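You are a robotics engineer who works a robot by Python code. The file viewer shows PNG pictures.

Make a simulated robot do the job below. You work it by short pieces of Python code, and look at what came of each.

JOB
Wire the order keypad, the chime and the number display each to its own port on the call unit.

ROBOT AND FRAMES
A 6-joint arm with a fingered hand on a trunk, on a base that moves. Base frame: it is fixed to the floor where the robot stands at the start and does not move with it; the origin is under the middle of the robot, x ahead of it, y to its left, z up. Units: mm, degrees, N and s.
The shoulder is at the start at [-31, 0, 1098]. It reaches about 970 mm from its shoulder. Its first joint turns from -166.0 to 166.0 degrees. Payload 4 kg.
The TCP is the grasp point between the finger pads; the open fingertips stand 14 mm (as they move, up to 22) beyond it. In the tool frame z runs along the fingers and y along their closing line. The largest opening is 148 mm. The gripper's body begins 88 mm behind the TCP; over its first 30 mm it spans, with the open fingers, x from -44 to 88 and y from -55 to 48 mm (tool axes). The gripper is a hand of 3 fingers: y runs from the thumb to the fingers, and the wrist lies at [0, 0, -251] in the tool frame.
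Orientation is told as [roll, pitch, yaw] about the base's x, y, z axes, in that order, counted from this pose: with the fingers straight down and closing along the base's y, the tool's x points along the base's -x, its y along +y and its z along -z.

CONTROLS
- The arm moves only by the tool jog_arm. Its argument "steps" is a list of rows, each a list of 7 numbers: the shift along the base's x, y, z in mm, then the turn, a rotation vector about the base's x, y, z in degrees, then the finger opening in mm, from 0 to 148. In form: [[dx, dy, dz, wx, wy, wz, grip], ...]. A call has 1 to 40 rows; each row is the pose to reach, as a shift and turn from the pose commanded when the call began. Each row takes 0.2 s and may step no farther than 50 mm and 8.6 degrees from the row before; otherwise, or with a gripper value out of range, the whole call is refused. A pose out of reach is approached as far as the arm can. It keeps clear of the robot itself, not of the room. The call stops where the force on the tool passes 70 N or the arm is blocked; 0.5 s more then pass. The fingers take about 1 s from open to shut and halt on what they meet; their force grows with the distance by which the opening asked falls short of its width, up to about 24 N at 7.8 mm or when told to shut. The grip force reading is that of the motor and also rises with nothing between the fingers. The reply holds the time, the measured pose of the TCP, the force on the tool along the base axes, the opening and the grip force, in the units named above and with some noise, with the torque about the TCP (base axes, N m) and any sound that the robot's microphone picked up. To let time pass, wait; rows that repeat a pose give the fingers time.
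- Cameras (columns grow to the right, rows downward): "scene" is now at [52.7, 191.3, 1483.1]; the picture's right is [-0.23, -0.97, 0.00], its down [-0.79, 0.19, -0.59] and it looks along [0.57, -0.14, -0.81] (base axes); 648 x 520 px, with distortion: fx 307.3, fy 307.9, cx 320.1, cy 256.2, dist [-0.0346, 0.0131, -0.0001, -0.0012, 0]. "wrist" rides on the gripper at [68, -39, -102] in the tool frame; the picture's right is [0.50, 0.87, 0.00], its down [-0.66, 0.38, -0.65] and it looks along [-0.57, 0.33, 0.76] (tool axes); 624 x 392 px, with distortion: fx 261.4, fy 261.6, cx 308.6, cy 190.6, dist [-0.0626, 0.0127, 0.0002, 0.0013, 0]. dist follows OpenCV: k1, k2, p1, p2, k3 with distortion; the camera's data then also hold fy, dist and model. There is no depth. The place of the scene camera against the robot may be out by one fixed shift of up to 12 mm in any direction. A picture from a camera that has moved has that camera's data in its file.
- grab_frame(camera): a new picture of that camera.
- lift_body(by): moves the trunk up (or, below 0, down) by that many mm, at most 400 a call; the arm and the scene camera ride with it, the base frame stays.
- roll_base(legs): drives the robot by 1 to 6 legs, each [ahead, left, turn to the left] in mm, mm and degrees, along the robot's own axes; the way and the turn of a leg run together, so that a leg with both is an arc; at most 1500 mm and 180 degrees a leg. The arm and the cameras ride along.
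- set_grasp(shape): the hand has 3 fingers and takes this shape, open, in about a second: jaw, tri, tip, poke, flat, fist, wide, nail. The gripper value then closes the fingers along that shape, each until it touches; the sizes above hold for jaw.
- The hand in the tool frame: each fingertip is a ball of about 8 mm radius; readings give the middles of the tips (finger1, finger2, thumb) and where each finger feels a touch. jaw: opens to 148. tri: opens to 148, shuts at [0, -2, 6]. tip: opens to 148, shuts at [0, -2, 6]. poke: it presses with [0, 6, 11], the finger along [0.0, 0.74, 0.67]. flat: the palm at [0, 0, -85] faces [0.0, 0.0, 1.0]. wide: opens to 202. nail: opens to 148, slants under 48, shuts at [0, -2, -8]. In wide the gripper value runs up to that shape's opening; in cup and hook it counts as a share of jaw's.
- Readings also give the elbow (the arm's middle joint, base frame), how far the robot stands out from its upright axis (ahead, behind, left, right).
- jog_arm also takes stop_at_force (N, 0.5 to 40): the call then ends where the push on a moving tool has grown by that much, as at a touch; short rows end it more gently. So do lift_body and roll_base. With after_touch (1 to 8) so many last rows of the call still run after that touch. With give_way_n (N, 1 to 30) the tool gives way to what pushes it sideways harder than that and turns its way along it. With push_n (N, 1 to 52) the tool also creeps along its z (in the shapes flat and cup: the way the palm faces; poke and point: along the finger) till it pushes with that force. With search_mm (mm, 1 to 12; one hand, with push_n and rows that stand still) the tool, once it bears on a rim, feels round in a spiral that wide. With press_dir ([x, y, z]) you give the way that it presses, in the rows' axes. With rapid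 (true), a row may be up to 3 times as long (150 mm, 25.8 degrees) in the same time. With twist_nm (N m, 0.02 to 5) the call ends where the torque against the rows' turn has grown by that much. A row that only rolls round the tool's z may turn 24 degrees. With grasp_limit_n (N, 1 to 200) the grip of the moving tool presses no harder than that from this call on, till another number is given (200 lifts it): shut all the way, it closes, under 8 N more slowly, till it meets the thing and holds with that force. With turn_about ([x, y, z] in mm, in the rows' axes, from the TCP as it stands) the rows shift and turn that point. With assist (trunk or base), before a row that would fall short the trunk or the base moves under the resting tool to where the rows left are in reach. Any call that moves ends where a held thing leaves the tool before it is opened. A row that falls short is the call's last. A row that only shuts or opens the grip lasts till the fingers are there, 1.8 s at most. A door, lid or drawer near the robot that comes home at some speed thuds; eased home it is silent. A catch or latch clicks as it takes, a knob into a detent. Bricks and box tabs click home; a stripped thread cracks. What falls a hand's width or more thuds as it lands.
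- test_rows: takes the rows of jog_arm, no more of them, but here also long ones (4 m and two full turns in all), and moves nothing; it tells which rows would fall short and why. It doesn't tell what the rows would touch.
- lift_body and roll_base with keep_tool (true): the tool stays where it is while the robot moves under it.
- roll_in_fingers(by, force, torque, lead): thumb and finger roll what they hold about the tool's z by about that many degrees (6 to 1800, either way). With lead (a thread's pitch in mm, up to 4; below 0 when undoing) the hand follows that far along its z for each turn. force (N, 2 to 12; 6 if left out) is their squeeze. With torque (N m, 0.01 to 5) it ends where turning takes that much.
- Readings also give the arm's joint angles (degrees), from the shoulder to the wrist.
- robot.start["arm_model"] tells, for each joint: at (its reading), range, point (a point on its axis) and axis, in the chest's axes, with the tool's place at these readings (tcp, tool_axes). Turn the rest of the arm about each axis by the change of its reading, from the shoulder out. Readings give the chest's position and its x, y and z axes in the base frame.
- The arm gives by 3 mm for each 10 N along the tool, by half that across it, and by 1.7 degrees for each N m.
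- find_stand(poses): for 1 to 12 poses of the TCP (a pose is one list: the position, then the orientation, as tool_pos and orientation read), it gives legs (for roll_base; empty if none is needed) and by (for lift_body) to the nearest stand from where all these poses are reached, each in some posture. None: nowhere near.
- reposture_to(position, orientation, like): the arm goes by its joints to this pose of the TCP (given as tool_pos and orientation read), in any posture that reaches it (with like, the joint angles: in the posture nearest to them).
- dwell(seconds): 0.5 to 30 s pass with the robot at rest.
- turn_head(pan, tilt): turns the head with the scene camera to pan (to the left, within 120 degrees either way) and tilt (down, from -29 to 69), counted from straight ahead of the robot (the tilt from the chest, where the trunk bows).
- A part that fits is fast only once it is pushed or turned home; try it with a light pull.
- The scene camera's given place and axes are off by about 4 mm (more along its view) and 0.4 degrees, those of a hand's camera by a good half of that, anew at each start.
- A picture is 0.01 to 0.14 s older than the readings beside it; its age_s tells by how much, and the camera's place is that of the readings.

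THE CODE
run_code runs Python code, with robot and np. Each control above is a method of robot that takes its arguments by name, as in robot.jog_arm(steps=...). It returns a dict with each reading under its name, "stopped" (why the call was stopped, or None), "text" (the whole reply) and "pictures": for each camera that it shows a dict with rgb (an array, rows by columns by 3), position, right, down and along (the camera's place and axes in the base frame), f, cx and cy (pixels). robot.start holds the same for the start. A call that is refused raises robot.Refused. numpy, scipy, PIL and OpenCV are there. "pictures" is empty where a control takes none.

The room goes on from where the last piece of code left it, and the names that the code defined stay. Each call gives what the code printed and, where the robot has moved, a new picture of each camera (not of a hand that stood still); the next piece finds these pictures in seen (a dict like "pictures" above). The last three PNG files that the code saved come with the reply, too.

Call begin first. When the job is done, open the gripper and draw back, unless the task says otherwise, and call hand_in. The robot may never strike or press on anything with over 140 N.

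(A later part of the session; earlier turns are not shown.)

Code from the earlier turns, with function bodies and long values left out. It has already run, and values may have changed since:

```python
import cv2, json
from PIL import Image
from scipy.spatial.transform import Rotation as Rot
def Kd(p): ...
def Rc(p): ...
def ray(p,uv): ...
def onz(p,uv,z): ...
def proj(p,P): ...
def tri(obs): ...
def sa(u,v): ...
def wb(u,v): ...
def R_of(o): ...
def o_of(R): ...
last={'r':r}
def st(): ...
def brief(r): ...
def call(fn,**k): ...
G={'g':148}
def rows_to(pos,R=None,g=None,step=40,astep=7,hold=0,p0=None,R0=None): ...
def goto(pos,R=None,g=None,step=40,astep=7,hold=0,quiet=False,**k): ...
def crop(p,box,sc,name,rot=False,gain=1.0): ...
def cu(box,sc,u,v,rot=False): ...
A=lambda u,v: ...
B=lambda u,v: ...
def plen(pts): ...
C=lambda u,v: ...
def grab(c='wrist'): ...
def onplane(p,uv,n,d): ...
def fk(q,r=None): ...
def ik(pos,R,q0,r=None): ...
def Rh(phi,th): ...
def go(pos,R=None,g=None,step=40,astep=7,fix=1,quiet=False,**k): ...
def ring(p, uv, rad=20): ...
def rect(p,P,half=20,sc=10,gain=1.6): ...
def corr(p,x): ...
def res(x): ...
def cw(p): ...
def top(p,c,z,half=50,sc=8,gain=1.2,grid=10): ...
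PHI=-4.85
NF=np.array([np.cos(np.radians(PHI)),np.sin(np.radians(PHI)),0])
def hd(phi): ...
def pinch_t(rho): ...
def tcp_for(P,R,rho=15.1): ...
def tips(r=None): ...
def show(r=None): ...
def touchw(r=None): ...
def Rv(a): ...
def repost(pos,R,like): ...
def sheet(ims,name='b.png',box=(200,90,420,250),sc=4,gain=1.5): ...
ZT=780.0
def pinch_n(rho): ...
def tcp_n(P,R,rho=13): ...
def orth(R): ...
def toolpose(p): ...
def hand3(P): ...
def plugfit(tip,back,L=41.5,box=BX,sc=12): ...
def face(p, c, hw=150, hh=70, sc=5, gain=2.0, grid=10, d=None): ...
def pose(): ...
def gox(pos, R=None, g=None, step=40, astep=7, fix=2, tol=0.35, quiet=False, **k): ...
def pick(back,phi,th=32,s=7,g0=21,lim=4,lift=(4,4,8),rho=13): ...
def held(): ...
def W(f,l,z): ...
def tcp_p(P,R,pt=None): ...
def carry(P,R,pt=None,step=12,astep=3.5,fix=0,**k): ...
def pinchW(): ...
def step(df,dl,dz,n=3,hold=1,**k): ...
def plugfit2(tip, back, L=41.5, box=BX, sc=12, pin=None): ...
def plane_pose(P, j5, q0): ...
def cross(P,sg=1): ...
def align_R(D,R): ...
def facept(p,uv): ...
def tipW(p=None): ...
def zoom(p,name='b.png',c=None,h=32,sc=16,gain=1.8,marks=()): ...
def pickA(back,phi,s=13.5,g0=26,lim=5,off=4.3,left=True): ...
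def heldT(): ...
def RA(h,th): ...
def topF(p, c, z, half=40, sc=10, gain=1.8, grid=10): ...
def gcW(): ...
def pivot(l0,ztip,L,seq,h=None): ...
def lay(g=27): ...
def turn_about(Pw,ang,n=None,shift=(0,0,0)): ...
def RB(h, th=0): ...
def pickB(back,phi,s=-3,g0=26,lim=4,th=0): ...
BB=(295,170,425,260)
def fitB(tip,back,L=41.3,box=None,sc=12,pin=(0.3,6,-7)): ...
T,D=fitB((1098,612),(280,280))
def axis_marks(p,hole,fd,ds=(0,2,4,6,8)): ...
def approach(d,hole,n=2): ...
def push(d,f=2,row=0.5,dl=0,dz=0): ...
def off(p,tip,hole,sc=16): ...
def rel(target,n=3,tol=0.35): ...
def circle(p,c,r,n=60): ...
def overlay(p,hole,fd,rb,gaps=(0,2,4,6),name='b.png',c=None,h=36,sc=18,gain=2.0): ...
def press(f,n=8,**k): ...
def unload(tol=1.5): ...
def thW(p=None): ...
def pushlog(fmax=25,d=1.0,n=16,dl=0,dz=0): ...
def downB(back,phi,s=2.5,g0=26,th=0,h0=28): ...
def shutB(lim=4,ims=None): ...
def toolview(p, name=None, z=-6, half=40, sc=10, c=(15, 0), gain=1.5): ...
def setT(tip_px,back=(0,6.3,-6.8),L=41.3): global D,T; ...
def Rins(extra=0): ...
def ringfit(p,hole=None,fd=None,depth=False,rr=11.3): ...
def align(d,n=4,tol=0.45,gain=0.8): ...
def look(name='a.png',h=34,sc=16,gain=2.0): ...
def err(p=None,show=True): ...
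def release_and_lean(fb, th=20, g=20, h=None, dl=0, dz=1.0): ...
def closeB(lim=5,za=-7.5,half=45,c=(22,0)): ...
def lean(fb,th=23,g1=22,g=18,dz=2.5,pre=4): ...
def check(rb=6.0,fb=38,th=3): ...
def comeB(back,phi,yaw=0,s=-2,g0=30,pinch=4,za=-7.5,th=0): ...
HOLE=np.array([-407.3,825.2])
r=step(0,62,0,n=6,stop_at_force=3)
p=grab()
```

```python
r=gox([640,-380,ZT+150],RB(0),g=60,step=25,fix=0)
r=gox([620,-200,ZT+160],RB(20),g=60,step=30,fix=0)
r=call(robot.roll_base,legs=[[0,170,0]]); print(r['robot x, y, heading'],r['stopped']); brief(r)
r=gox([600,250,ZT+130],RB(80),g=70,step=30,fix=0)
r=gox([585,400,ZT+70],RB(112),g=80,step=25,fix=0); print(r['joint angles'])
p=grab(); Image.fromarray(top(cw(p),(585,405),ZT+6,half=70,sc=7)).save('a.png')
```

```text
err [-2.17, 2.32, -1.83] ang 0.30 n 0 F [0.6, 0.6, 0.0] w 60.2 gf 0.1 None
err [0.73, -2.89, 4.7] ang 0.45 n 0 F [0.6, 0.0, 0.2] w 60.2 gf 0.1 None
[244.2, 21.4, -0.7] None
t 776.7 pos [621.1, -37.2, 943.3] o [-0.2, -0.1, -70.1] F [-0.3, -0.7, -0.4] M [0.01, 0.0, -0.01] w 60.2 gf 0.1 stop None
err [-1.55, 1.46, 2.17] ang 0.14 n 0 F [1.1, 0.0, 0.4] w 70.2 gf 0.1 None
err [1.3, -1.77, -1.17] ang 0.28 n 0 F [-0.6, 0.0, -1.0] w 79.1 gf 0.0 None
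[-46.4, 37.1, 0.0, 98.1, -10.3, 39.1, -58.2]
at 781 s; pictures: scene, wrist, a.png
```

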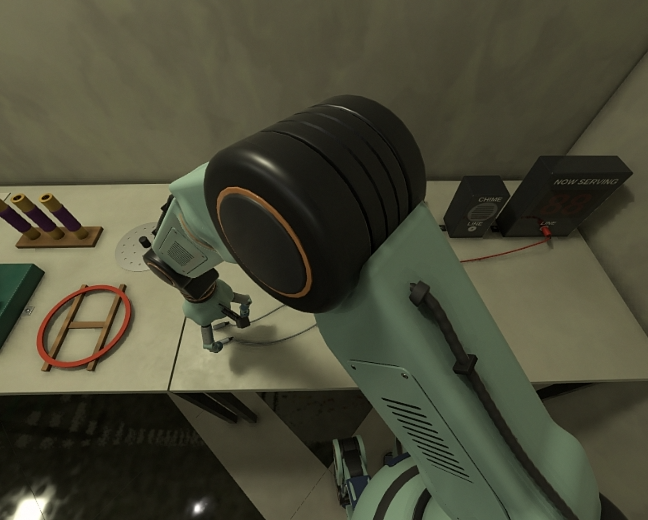

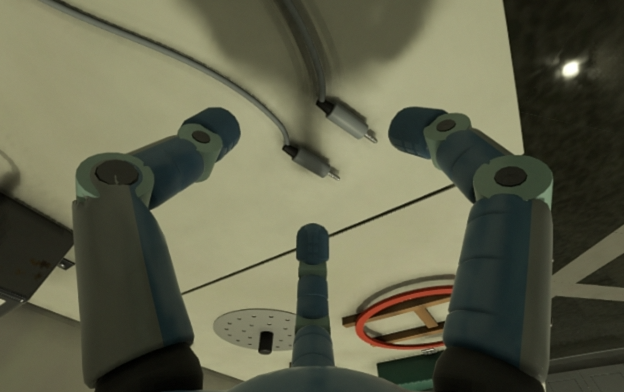

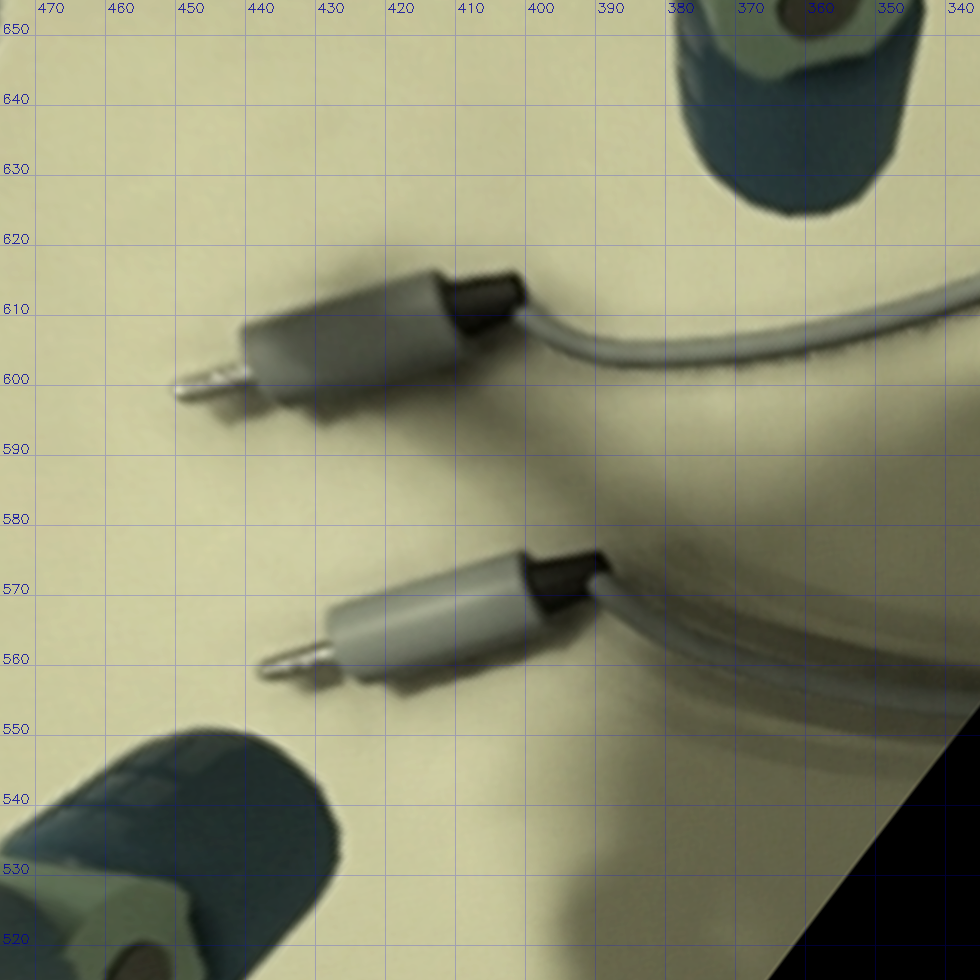

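```python
p=comeB((570.5,398.7),106.2,yaw=8,s=-3.2,g0=25,th=0,za=-6)
```

```text
err [-1.36, 2.01, -0.59] ang 0.26 n 0 F [-0.7, -0.1, 0.0] w 43.4 gf 0.0 None
err [0.42, -1.71, 0.64] ang 0.17 n 1 F [-0.3, 0.8, -1.4] w 24.2 gf 0.0 None
t 786.4 pos [571.8, 396.4, 781.2] o [0.1, -0.1, 24.2] F [0.4, -0.4, 0.9] M [0.03, -0.04, 0.03] w 24.2 gf 0.0 stop stopped in row 11: the force on the tool changed by as much as was asked; the commanded pose now lies on the row's line, as far along as the tool got
t 787.1 pos [571.7, 396.4, 780.9] o [0.1, -0.2, 24.3] F [-0.7, -0.4, 1.9] M [0.06, -0.1, 0.01] w 24.8 gf 0.1 stop None
[None, [600.1, 432.1, 9.2], None]
at 787 s; pictures: scene, wrist, a.png
```

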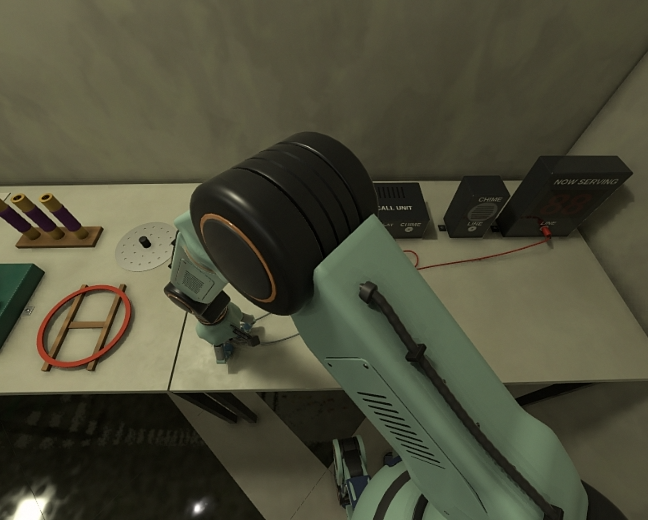

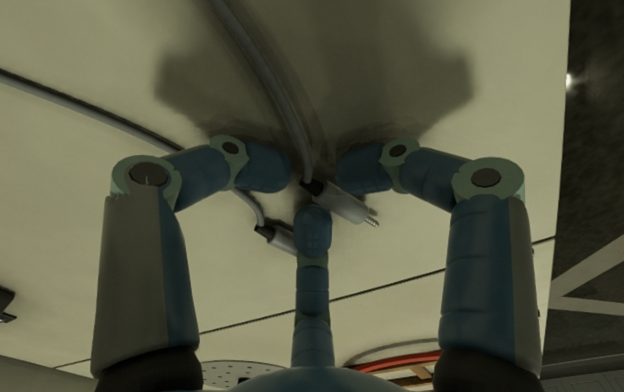

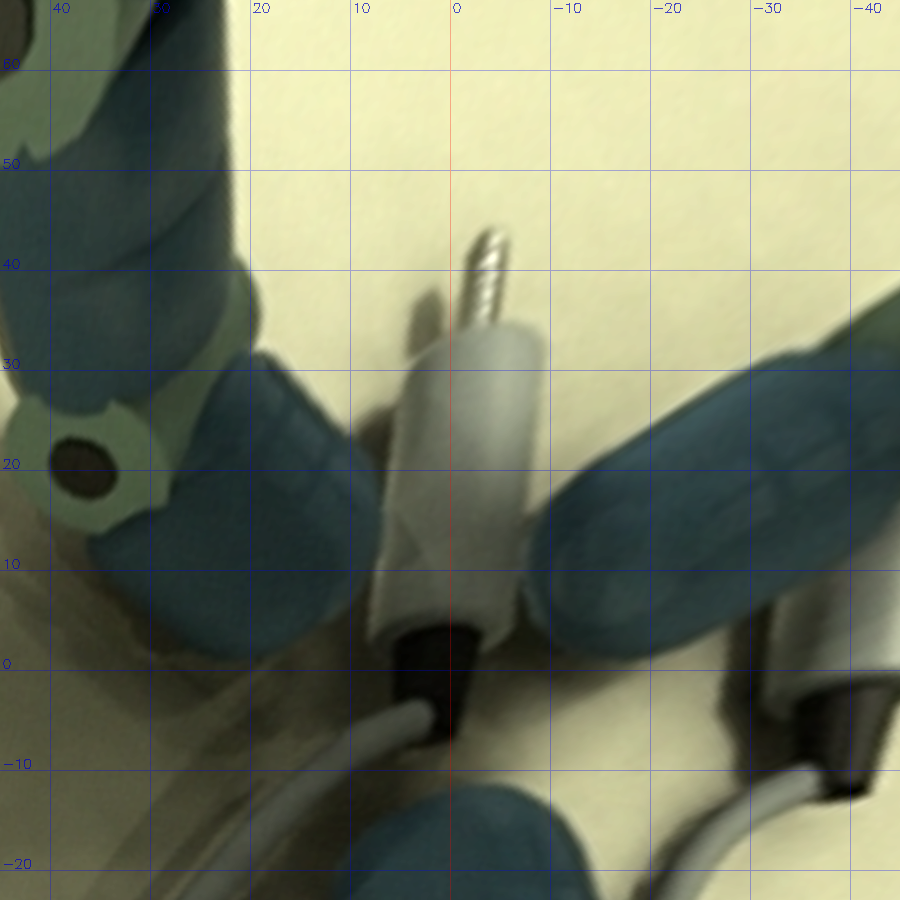

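```python
r=closeB(4.5,za=-6,half=40,c=(18,0))
```

```text
t 789.7 pos [572.3, 396.5, 781.1] o [0.1, -0.1, 24.2] F [0.2, 0.4, 2.2] M [0.04, 0.04, -0.03] w 9.9 gf 4.8 stop None
touch [[6.0, 5.4, -6.0], [-6.2, 6.6, -5.2], [0.4, -6.5, -7.6]] tips [[10.9, 5.8, -7.6], [-11.2, 5.4, -8.1], [-0.5, -13.7, -8.5]]
t 791.6 pos [571.7, 395.8, 796.7] o [0.1, -0.1, 24.2] F [0.4, 0.3, -0.2] M [0.01, -0.04, 0.03] w 9.5 gf 4.4 stop None
touch [[5.2, 6.0, -6.2], [-6.1, 5.4, -5.1], [-0.6, -6.4, -7.7]] tips [[10.9, 5.8, -7.6], [-11.8, 5.3, -8.1], [-0.5, -13.7, -8.5]]
touch [[4.6, 6.0, -6.4], [-5.7, 5.7, -5.4], [-0.2, -4.8, -8.0]] tips [[10.9, 5.8, -7.6], [-11.8, 5.3, -8.1], [-0.5, -13.7, -8.5]]
at 793 s; pictures: scene, wrist, b.png, a.png
```

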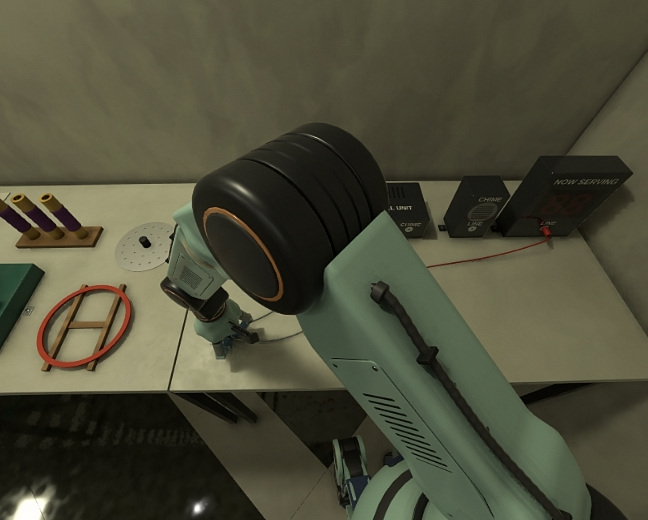

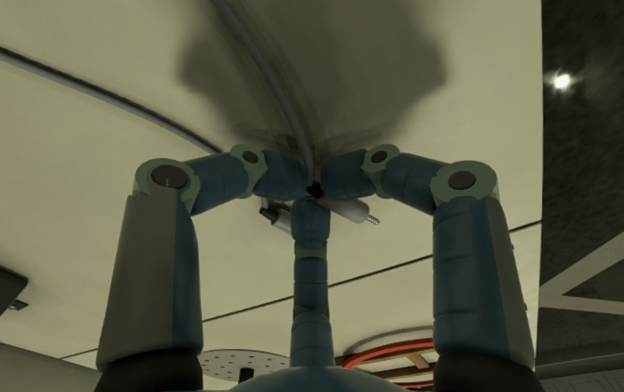

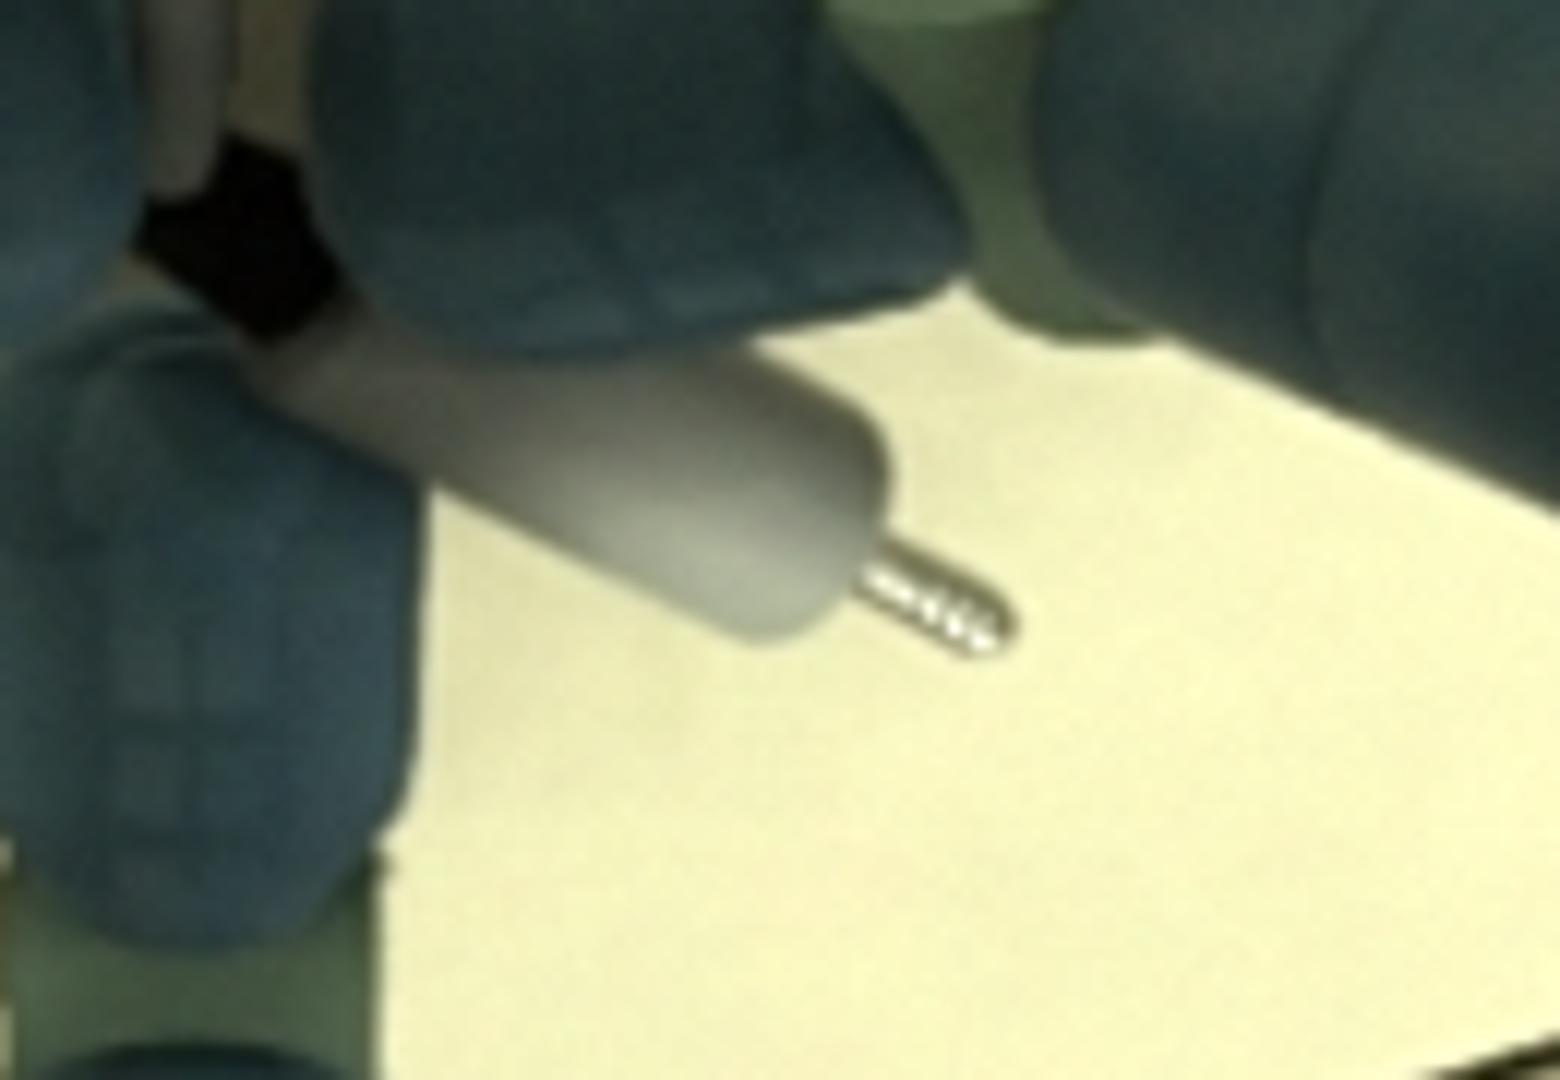

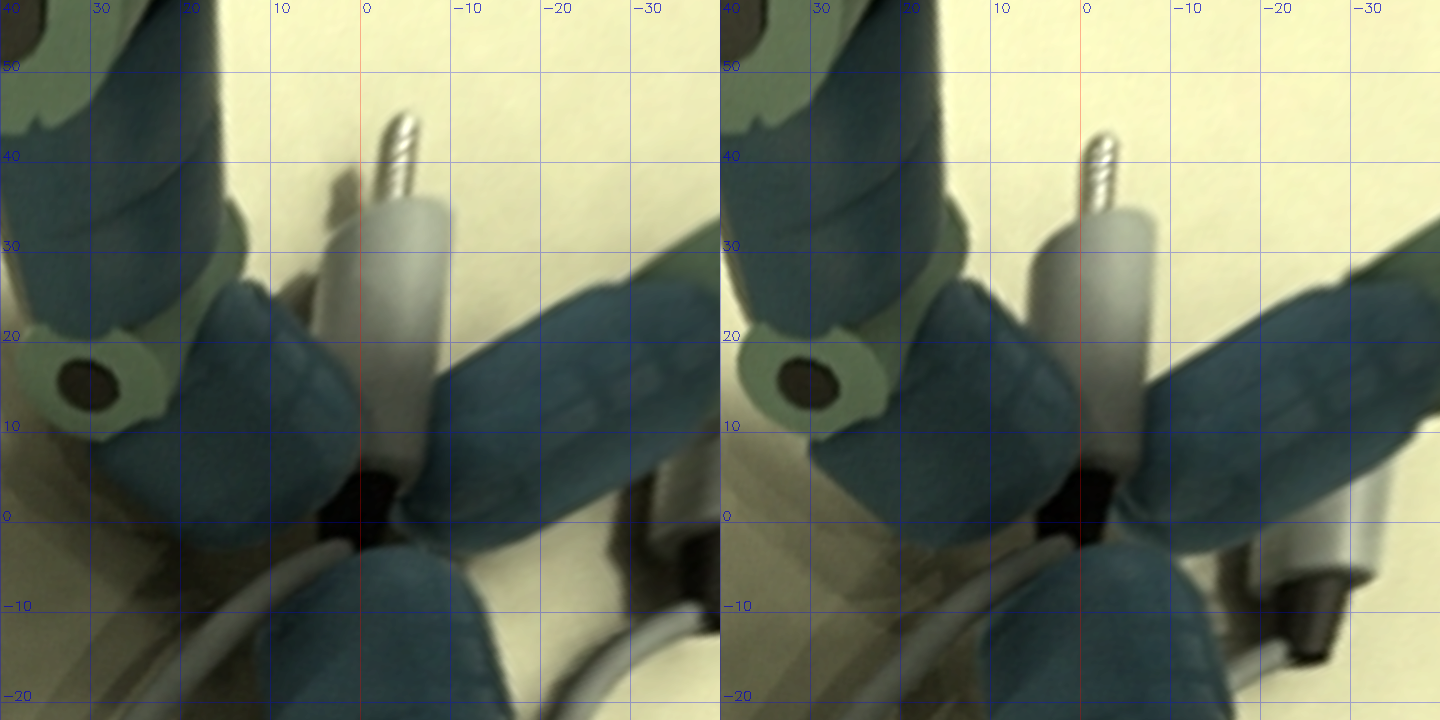

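```python
setT(cu(BB,12,1003,642),back=(0,4.5,-5.6),L=41.3)
R,x=Rins(); print(x)
HOLE=np.array([-17.4,825.6]); FD=826.9
r=gox([560,380,ZT+90],RB(95),step=10,astep=3,fix=0); heldT()
r=gox([560,260,ZT+120],RB(45),step=10,astep=3,fix=0); heldT(); s1=grab('scene')
r=gox([580,80,ZT+110],RB(10),step=12,astep=3,fix=0); heldT(); s2=grab('scene')
r=gox([660,-75,ZT+80],R,step=12,astep=3,fix=0); heldT(); s3=grab('scene')
p=grab(); crop(p,BB,12,'a.png',gain=1.5)
Image.fromarray(np.vstack([cv2.resize(s['rgb'][160:400,100:600],None,fx=2,fy=2,interpolation=cv2.INTER_CUBIC) for s in (s1,s2,s3)])).save('c.png')
```

```text
T [-4.84 45.44 -3.08] yaw-left -6.7 nose-down 3.5
[1.88 3.52]
err [-1.08, 0.4, -0.61] ang 0.46 n 0 F [0.2, 0.4, 0.0] w 9.5 gf 4.5 None
touch [[5.3, 6.2, -6.2], [-6.3, 5.9, -4.9], [0.6, -6.3, -7.9]] tips [[10.9, 5.8, -7.6], [-11.8, 5.3, -8.1], [-0.4, -12.5, -7.7]]
err [2.11, 1.64, -0.11] ang 0.23 n 0 F [0.9, 0.1, -0.6] w 9.5 gf 4.5 None
touch [[4.9, 5.8, -6.2], [-6.3, 6.1, -5.1], [-0.4, -6.0, -8.1]] tips [[10.9, 5.8, -7.6], [-11.8, 5.3, -8.1], [-0.4, -12.5, -7.7]]
err [-0.84, -0.8, 1.02] ang 0.33 n 0 F [0.1, 0.8, -0.5] w 9.4 gf 4.4 None
touch [[4.7, 5.7, -5.2], [-6.0, 6.0, -5.0], [-0.3, -6.0, -8.2]] tips [[10.9, 5.8, -7.6], [-11.8, 5.3, -8.1], [-0.4, -12.5, -7.7]]
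err [0.18, 1.03, -2.37] ang 0.34 n 0 F [-0.1, -0.3, 0.2] w 9.4 gf 4.4 None
touch [[4.4, 6.6, -4.6], [-6.0, 6.1, -4.9], [0.5, -6.6, -7.6]] tips [[10.9, 5.8, -7.6], [-11.8, 5.3, -8.1], [0.0, -12.3, -8.8]]
at 806 s; pictures: scene, wrist, a.png, c.png
```

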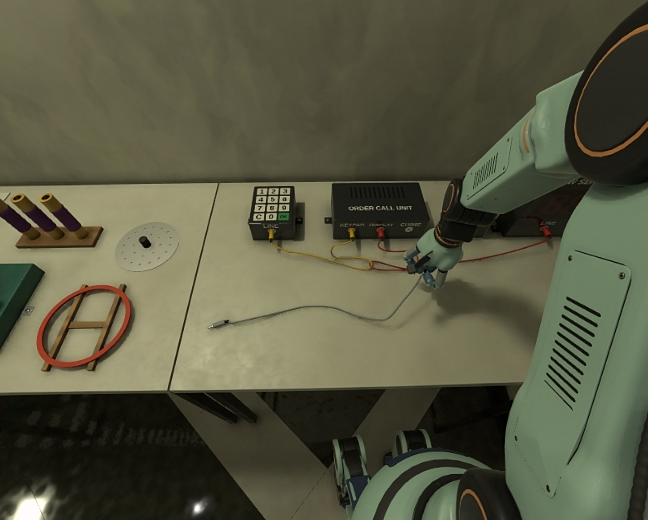

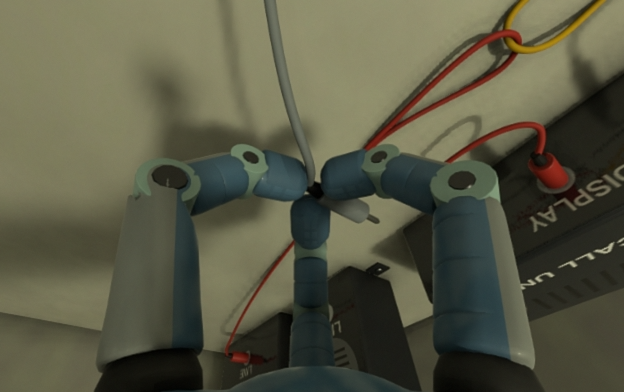

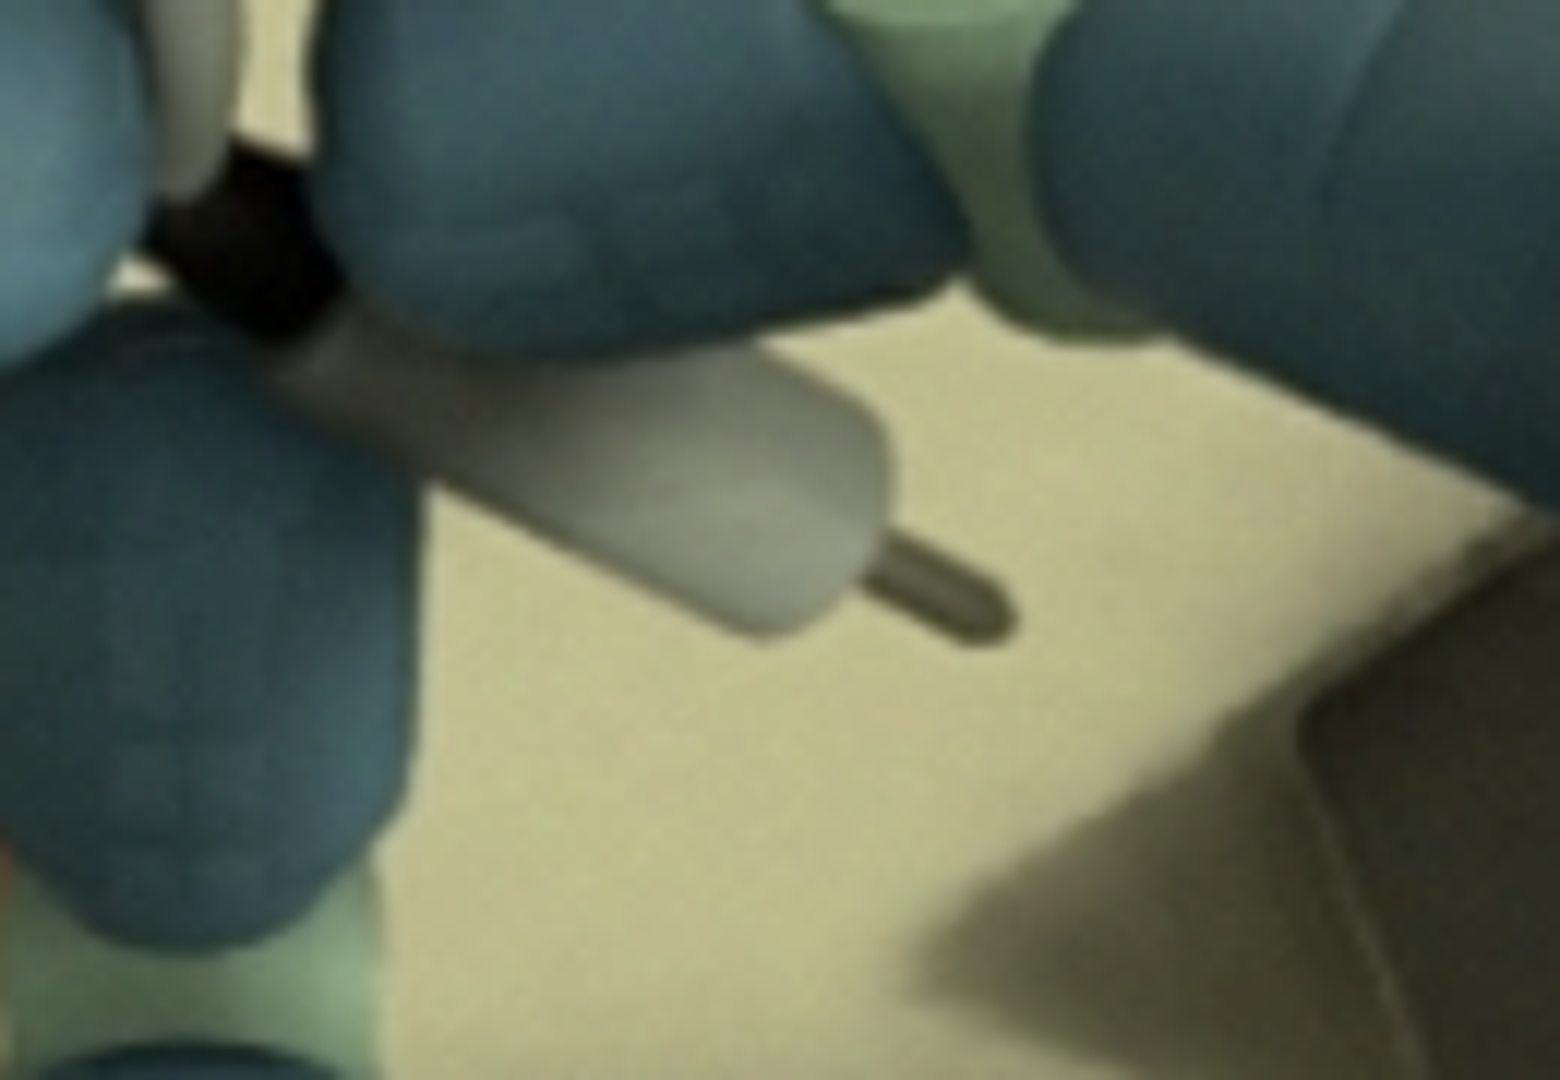

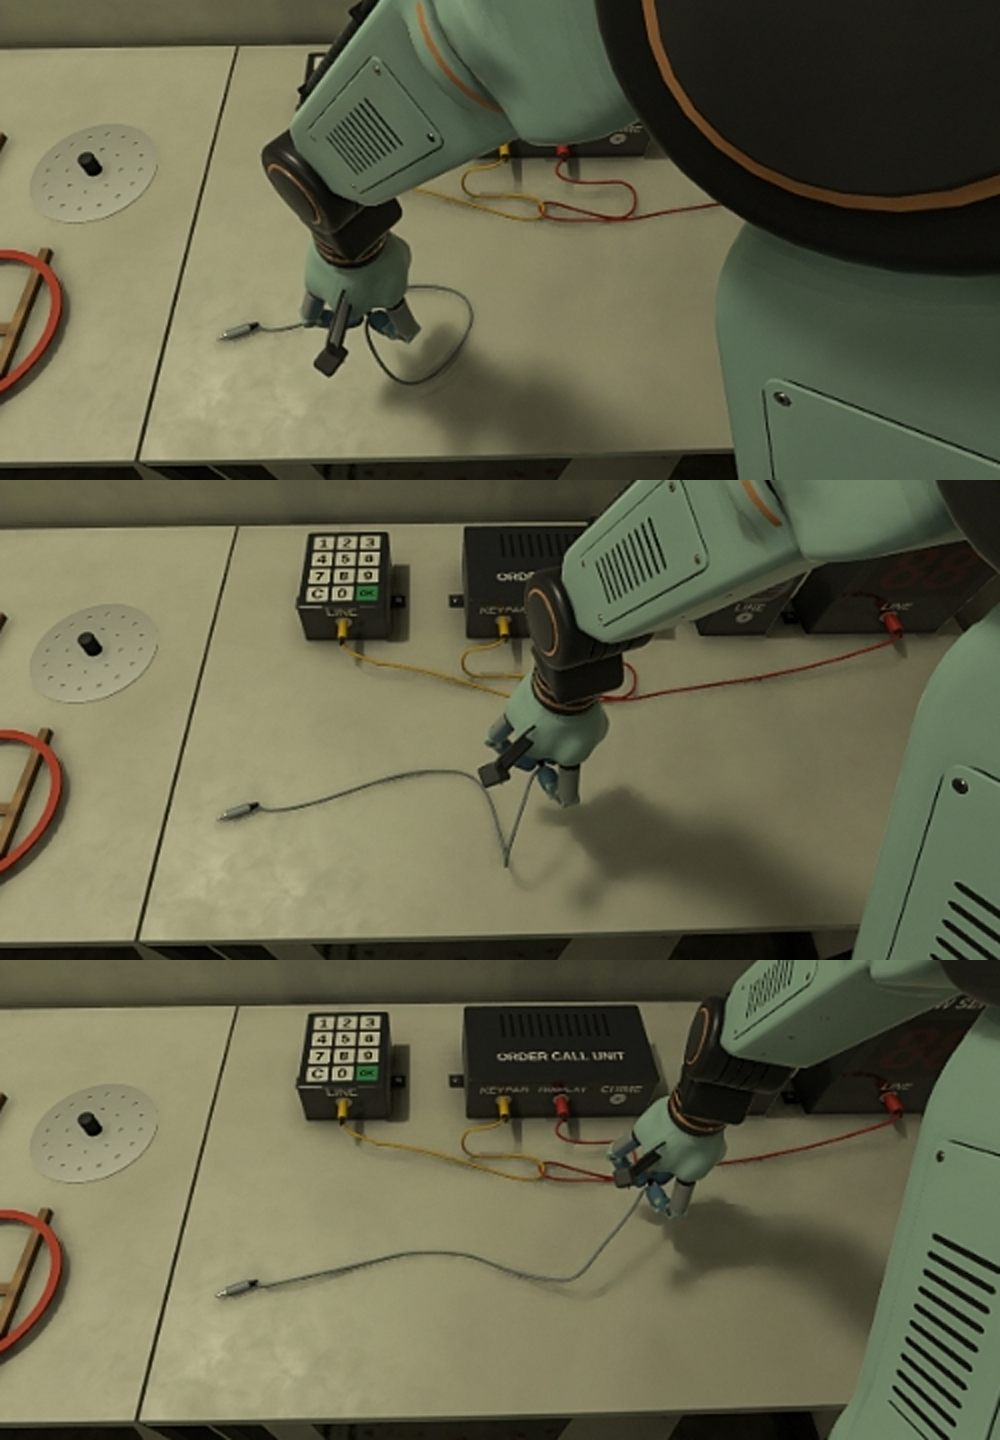

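```python
setT(cu(BB,12,1002,633),back=(0,4.8,-5.4),L=41.3)
R,x=Rins(); print(x)
r=carry(W(FD-35,HOLE[0],HOLE[1]+8),R,pt=T,step=8,astep=3,stop_at_force=3)
r=carry(W(FD-12,HOLE[0],HOLE[1]),R,pt=T,step=4,astep=2,stop_at_force=3); heldT(); print(r['joint angles'])
e=err(); look()
```

```text
T [-4.97 45.68 -2.31] yaw-left -6.9 nose-down 4.3
[2.06 4.32]
err [0.95, -1.89, 2.45] ang 0.38 n 0 F [0.3, -0.1, -0.3] w 9.4 gf 4.0 None
err [-0.81, 1.7, -2.0] ang 0.29 n 0 F [-0.1, -0.2, 0.3] w 9.4 gf 4.6 None
touch [[4.9, 5.8, -5.0], [-5.6, 6.2, -4.9], [0.5, -6.3, -9.2]] tips [[10.9, 5.8, -7.6], [-11.8, 5.3, -8.1], [0.0, -12.3, -8.8]]
[10.8, 39.0, 0.0, 95.5, 5.1, 32.7, -17.6]
tip rel. hole [-13.63   1.92  -0.82] (by pose [-13.    1.6  -1.3] ) ring [-17.2 824.8] n,r,sd [90.   11.11  0.07]
at 812 s; pictures: scene, wrist, a.png
```

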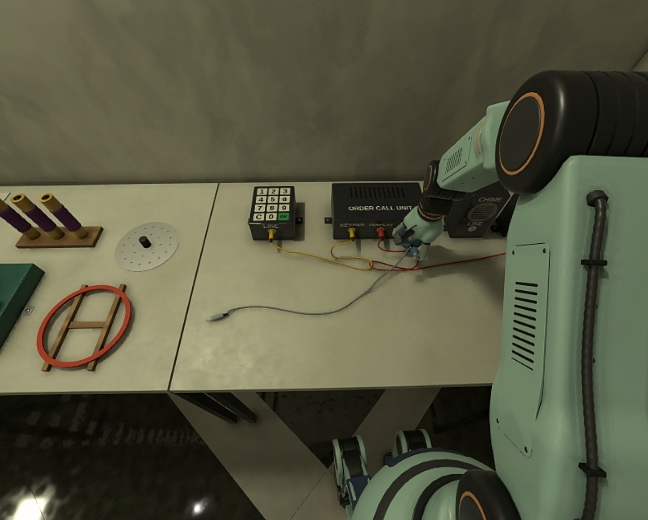

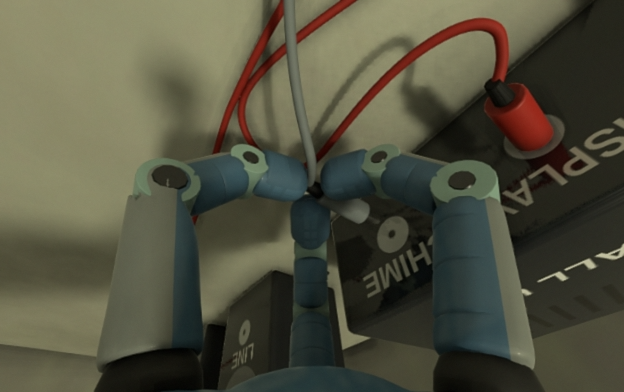

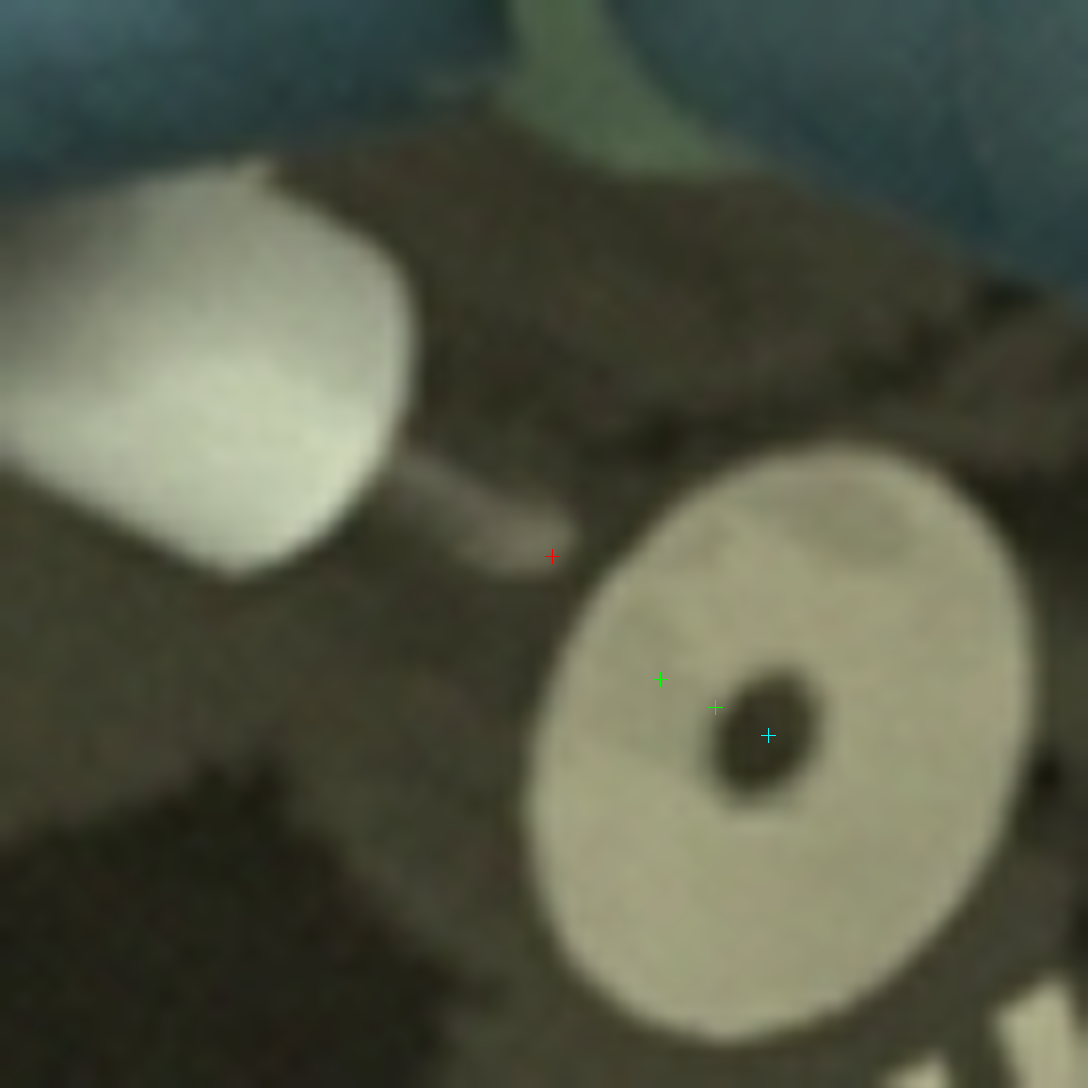

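```python
setT(cu(last['box'],16,541,545),back=(0,4.8,-5.4),L=41.3)
e=align(3,n=5); ims=[look(None,sc=12)]
if np.abs(e[1:]).max()<0.8:
    r=push(-e[0]+1.5,f=2.5,dl=-e[1]*.7,dz=-e[2]*.7); e=err(); ims.append(look(None,sc=12))
Image.fromarray(np.hstack(ims)).save('a.png')
```

```text
T [-5.25 45.59 -1.61] yaw-left -7.3 nose-down 5.3
tip rel. hole [-13.76   1.49  -1.43] (by pose [-13.1   1.1  -1.9] ) ring [-17.1 824.8] n,r,sd [90.   11.11  0.07]
tip rel. hole [-5.39 -0.87 -0.24] (by pose [-5.2 -1.  -0.4] ) ring [-17.5 825.2] n,r,sd [87.   11.15  0.13]
tip rel. hole [-3.86  0.55 -0.24] (by pose [-2.9  0.  -1. ] ) ring [-17.5 827.6] n,r,sd [85.   11.07  0.1 ]
tip rel. hole [-3.03 -0.6   0.85] (by pose [-3.2 -0.5  1. ] ) ring [-18.  825.9] n,r,sd [82.   11.19  0.08]
tip rel. hole [-2.93 -0.58 -0.21] (by pose [-1.8 -1.2 -1.1] ) ring [-18.1 827.2] n,r,sd [83.   11.06  0.1 ]
tip rel. hole [-1.97  0.51 -0.18] (by pose [-0.7 -0.2 -1.3] ) ring [-16.4 826.1] n,r,sd [80.   11.04  0.11]
tip [  1.93 -17.43 824.97] F(f,l,z) [-1.22  0.2   0.9 ] None None
touch [[4.7, 6.0, -6.0], [-6.4, 6.2, -5.3], [0.0, -6.5, -8.0]] tips [[10.9, 5.8, -7.6], [-11.8, 5.3, -8.1], [-0.6, -12.1, -8.2]]
tip rel. hole [ 1.44  0.4  -0.67] (by pose [ 1.6  0.3 -0.8] ) ring [-17.7 825.8] n,r,sd [74.   11.15  0.13]
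at 819 s; pictures: scene, wrist, a.png
```

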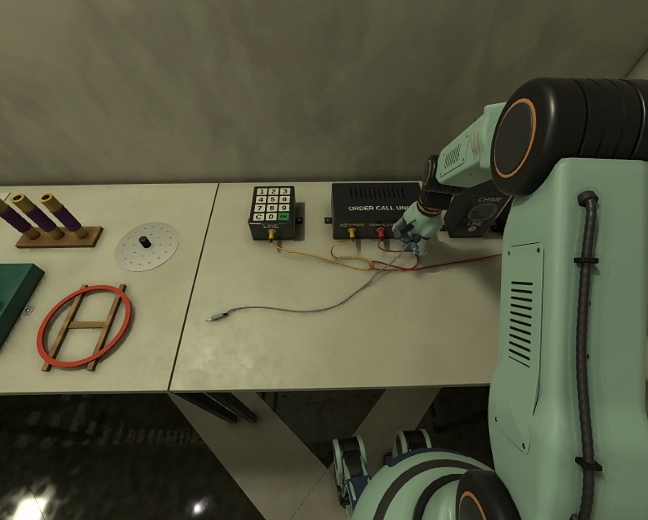

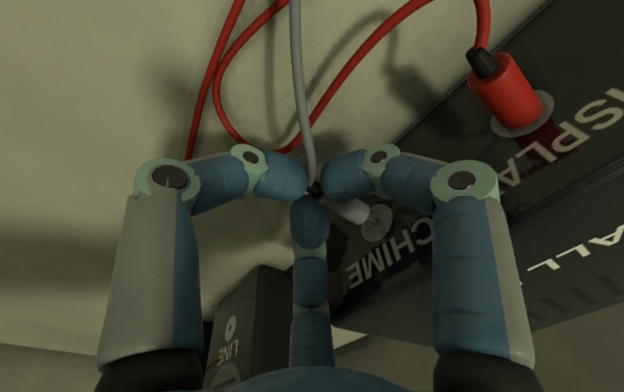

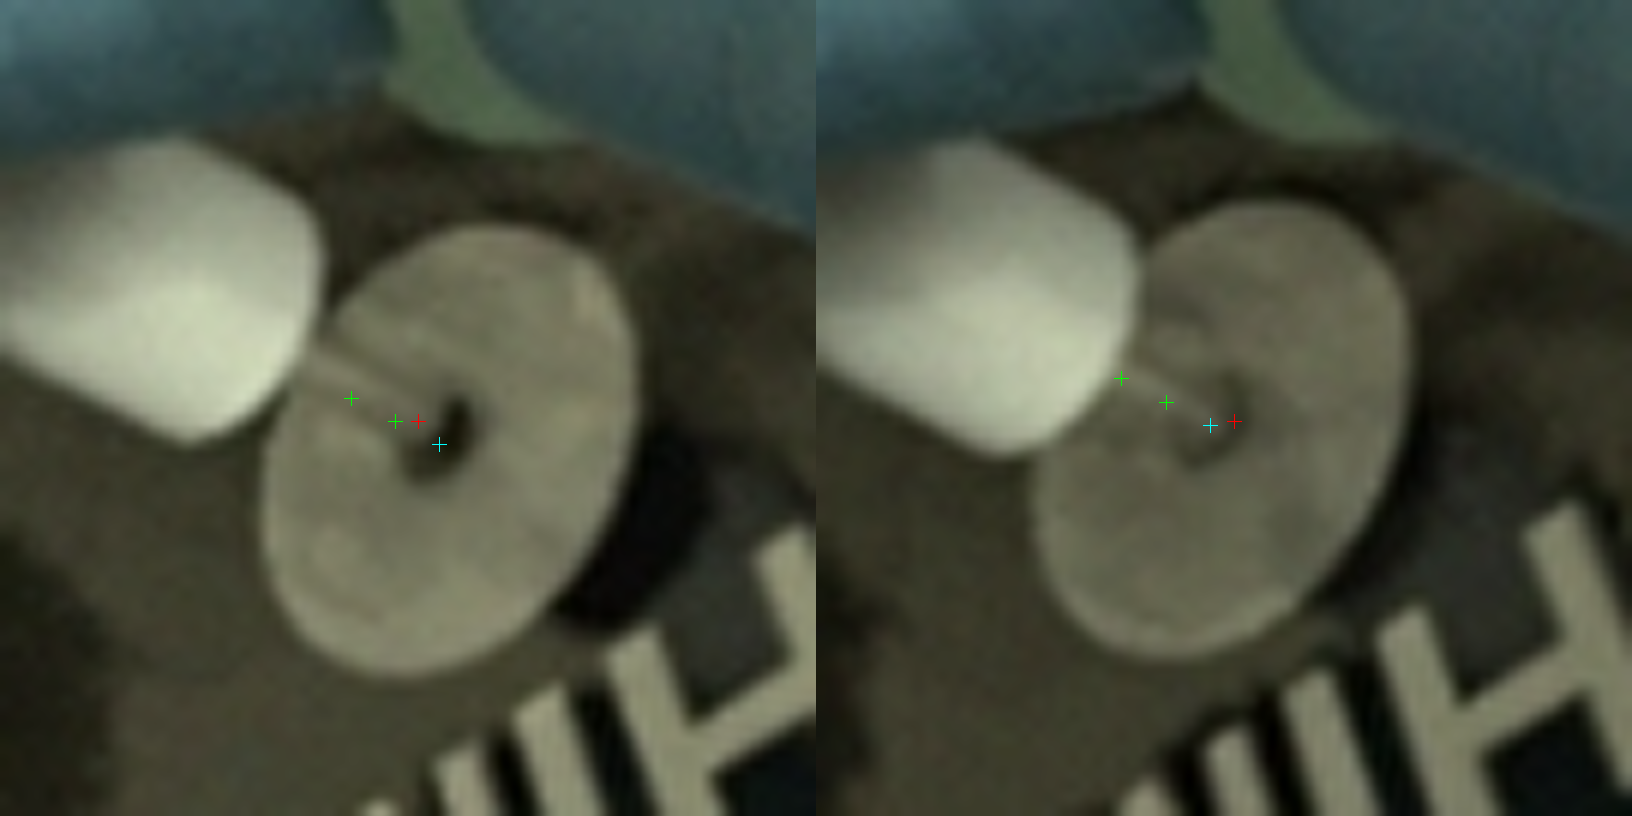

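```python
ims=[]
for i in range(3):
    r=push(2.7,f=3.5,row=0.55,dl=-e[1]*.4,dz=-e[2]*.4); brief(r); e=err(); ims.append(look(None,sc=9))
    if r['stopped'] or e[0]>5.6: break
Image.fromarray(np.hstack(ims)).save('a.png')
```

```text
tip [  4.51 -15.75 825.46] F(f,l,z) [-3.3  -0.18  0.6 ] None None
touch [[4.2, 5.2, -6.5], [-6.4, 4.9, -4.5], [0.1, -6.8, -8.2]] tips [[10.9, 5.8, -7.6], [-11.8, 5.3, -8.1], [0.0, -13.0, -8.3]]
t 820.6 pos [781.3, -83.2, 820.2] o [4.4, 0.1, -87.6] F [-3.3, 0.1, 0.6] M [-0.01, 0.0, -0.01] w 9.6 gf 4.2 stop None
tip rel. hole [3.18 0.5  0.16] (by pose [ 4.2 -0.1 -0.8] ) ring [-15.6 826.2] n,r,sd [74.   11.06  0.26]
tip [  6.39 -17.74 825.12] F(f,l,z) [-4.43  0.23 -0.2 ] None None
touch [[4.7, 5.7, -5.0], [-5.3, 4.7, -4.9], [-0.4, -6.7, -7.0]] tips [[10.9, 5.8, -7.6], [-12.1, 4.0, -8.2], [0.0, -13.0, -8.3]]
t 821.8 pos [784.0, -84.6, 820.1] o [4.4, 0.1, -87.7] F [-4.4, 0.6, -0.2] M [0.0, -0.05, -0.06] w 9.7 gf 4.0 stop None
tip rel. hole [ 6.94  0.08 -0.22] (by pose [6.1 0.6 0.6] ) ring [-18.4 824.5] n,r,sd [71.   11.27  0.25]
at 822 s; pictures: scene, wrist, a.png
```

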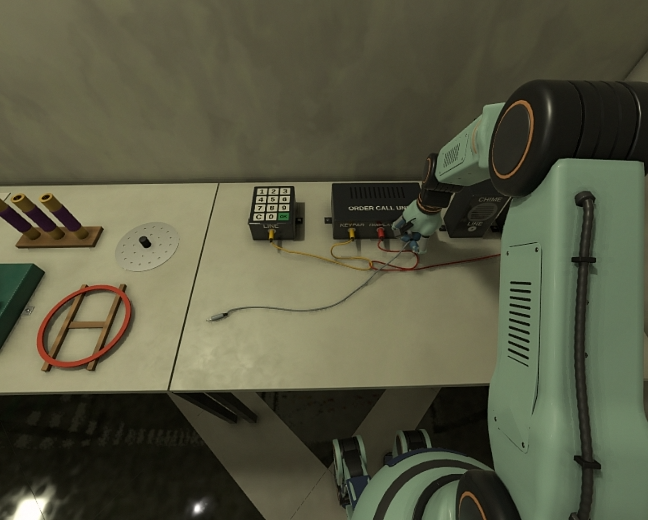

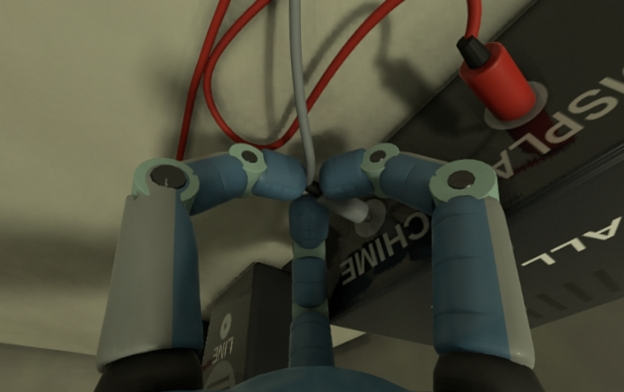

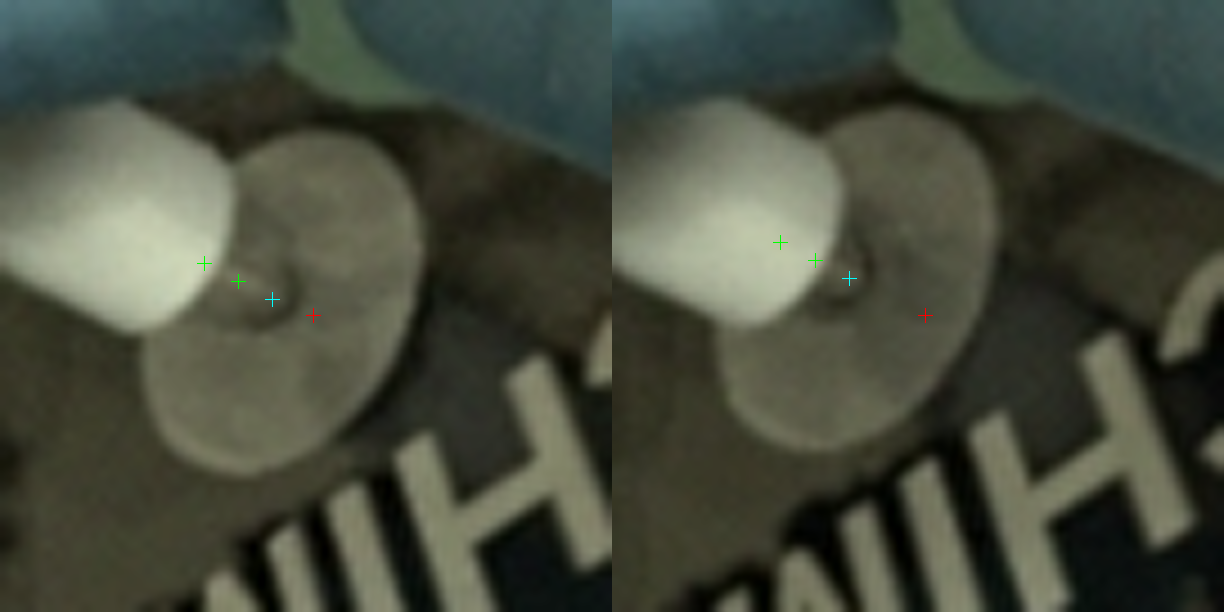

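```python
def lean2(fb,th=21,g=18,dz=2.0,pre=4):
    t,R=pose()
    Rn=RB(np.degrees(np.arctan2(R[1,1],R[0,1])),np.degrees(np.arcsin(R[2,1]))+pre)
    dv=Rot.from_matrix(Rn@R.T).as_rotvec(degrees=True); b=-NF
    r=call(robot.jog_arm,steps=[[b[0],b[1],0,*map(float,dv*0.5),G['g']],[2*b[0],2*b[1],0,*map(float,dv),g],[3.5*b[0],3.5*b[1],0,*map(float,dv),g]],turn_about=list(map(float,R@np.array([0,6,-7.5])))); G['g']=g; brief(r); heldT()
    r=carry(W(FD-fb-8-4,HOLE[0],HOLE[1]+dz),RB(PHI,th),pt=np.array([0,-8-g/2,-8.3]),step=2,astep=2.5,fix=1,tol=1.2,stop_at_force=4)
    r=call(robot.jog_arm,steps=[[0,0,0,0,0,0,g]],grasp_limit_n=200); heldT(); print(thW(), r['joint angles'])
    p=grab(); Image.fromarray(cv2.resize(p['rgb'][110:290,200:460],None,fx=5,fy=5,interpolation=cv2.INTER_CUBIC)).save('a.png')
    return r
r=lean2(45)
```

```text
t 823.0 pos [782.5, -82.8, 818.9] o [8.1, 0.1, -87.7] F [-0.2, 0.2, -0.1] M [0.02, -0.01, 0.0] w 18.2 gf 0.1 stop None
touch None tips [[14.5, 8.3, -7.9], [-15.0, 9.4, -8.5], [0.7, -17.0, -8.7]]
err [-2.05, -0.02, -0.14] ang 0.25 n 1 F [0.1, -0.8, -0.3] w 18.2 gf 0.1 None
touch None tips [[15.9, 8.4, -8.2], [-15.0, 9.4, -8.5], [0.7, -17.0, -8.7]]
[-59.11 -16.92 827.66] [11.2, 35.0, 0.0, 107.1, 25.9, 9.1, -31.0]
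at 825 s; pictures: scene, wrist, a.png
```

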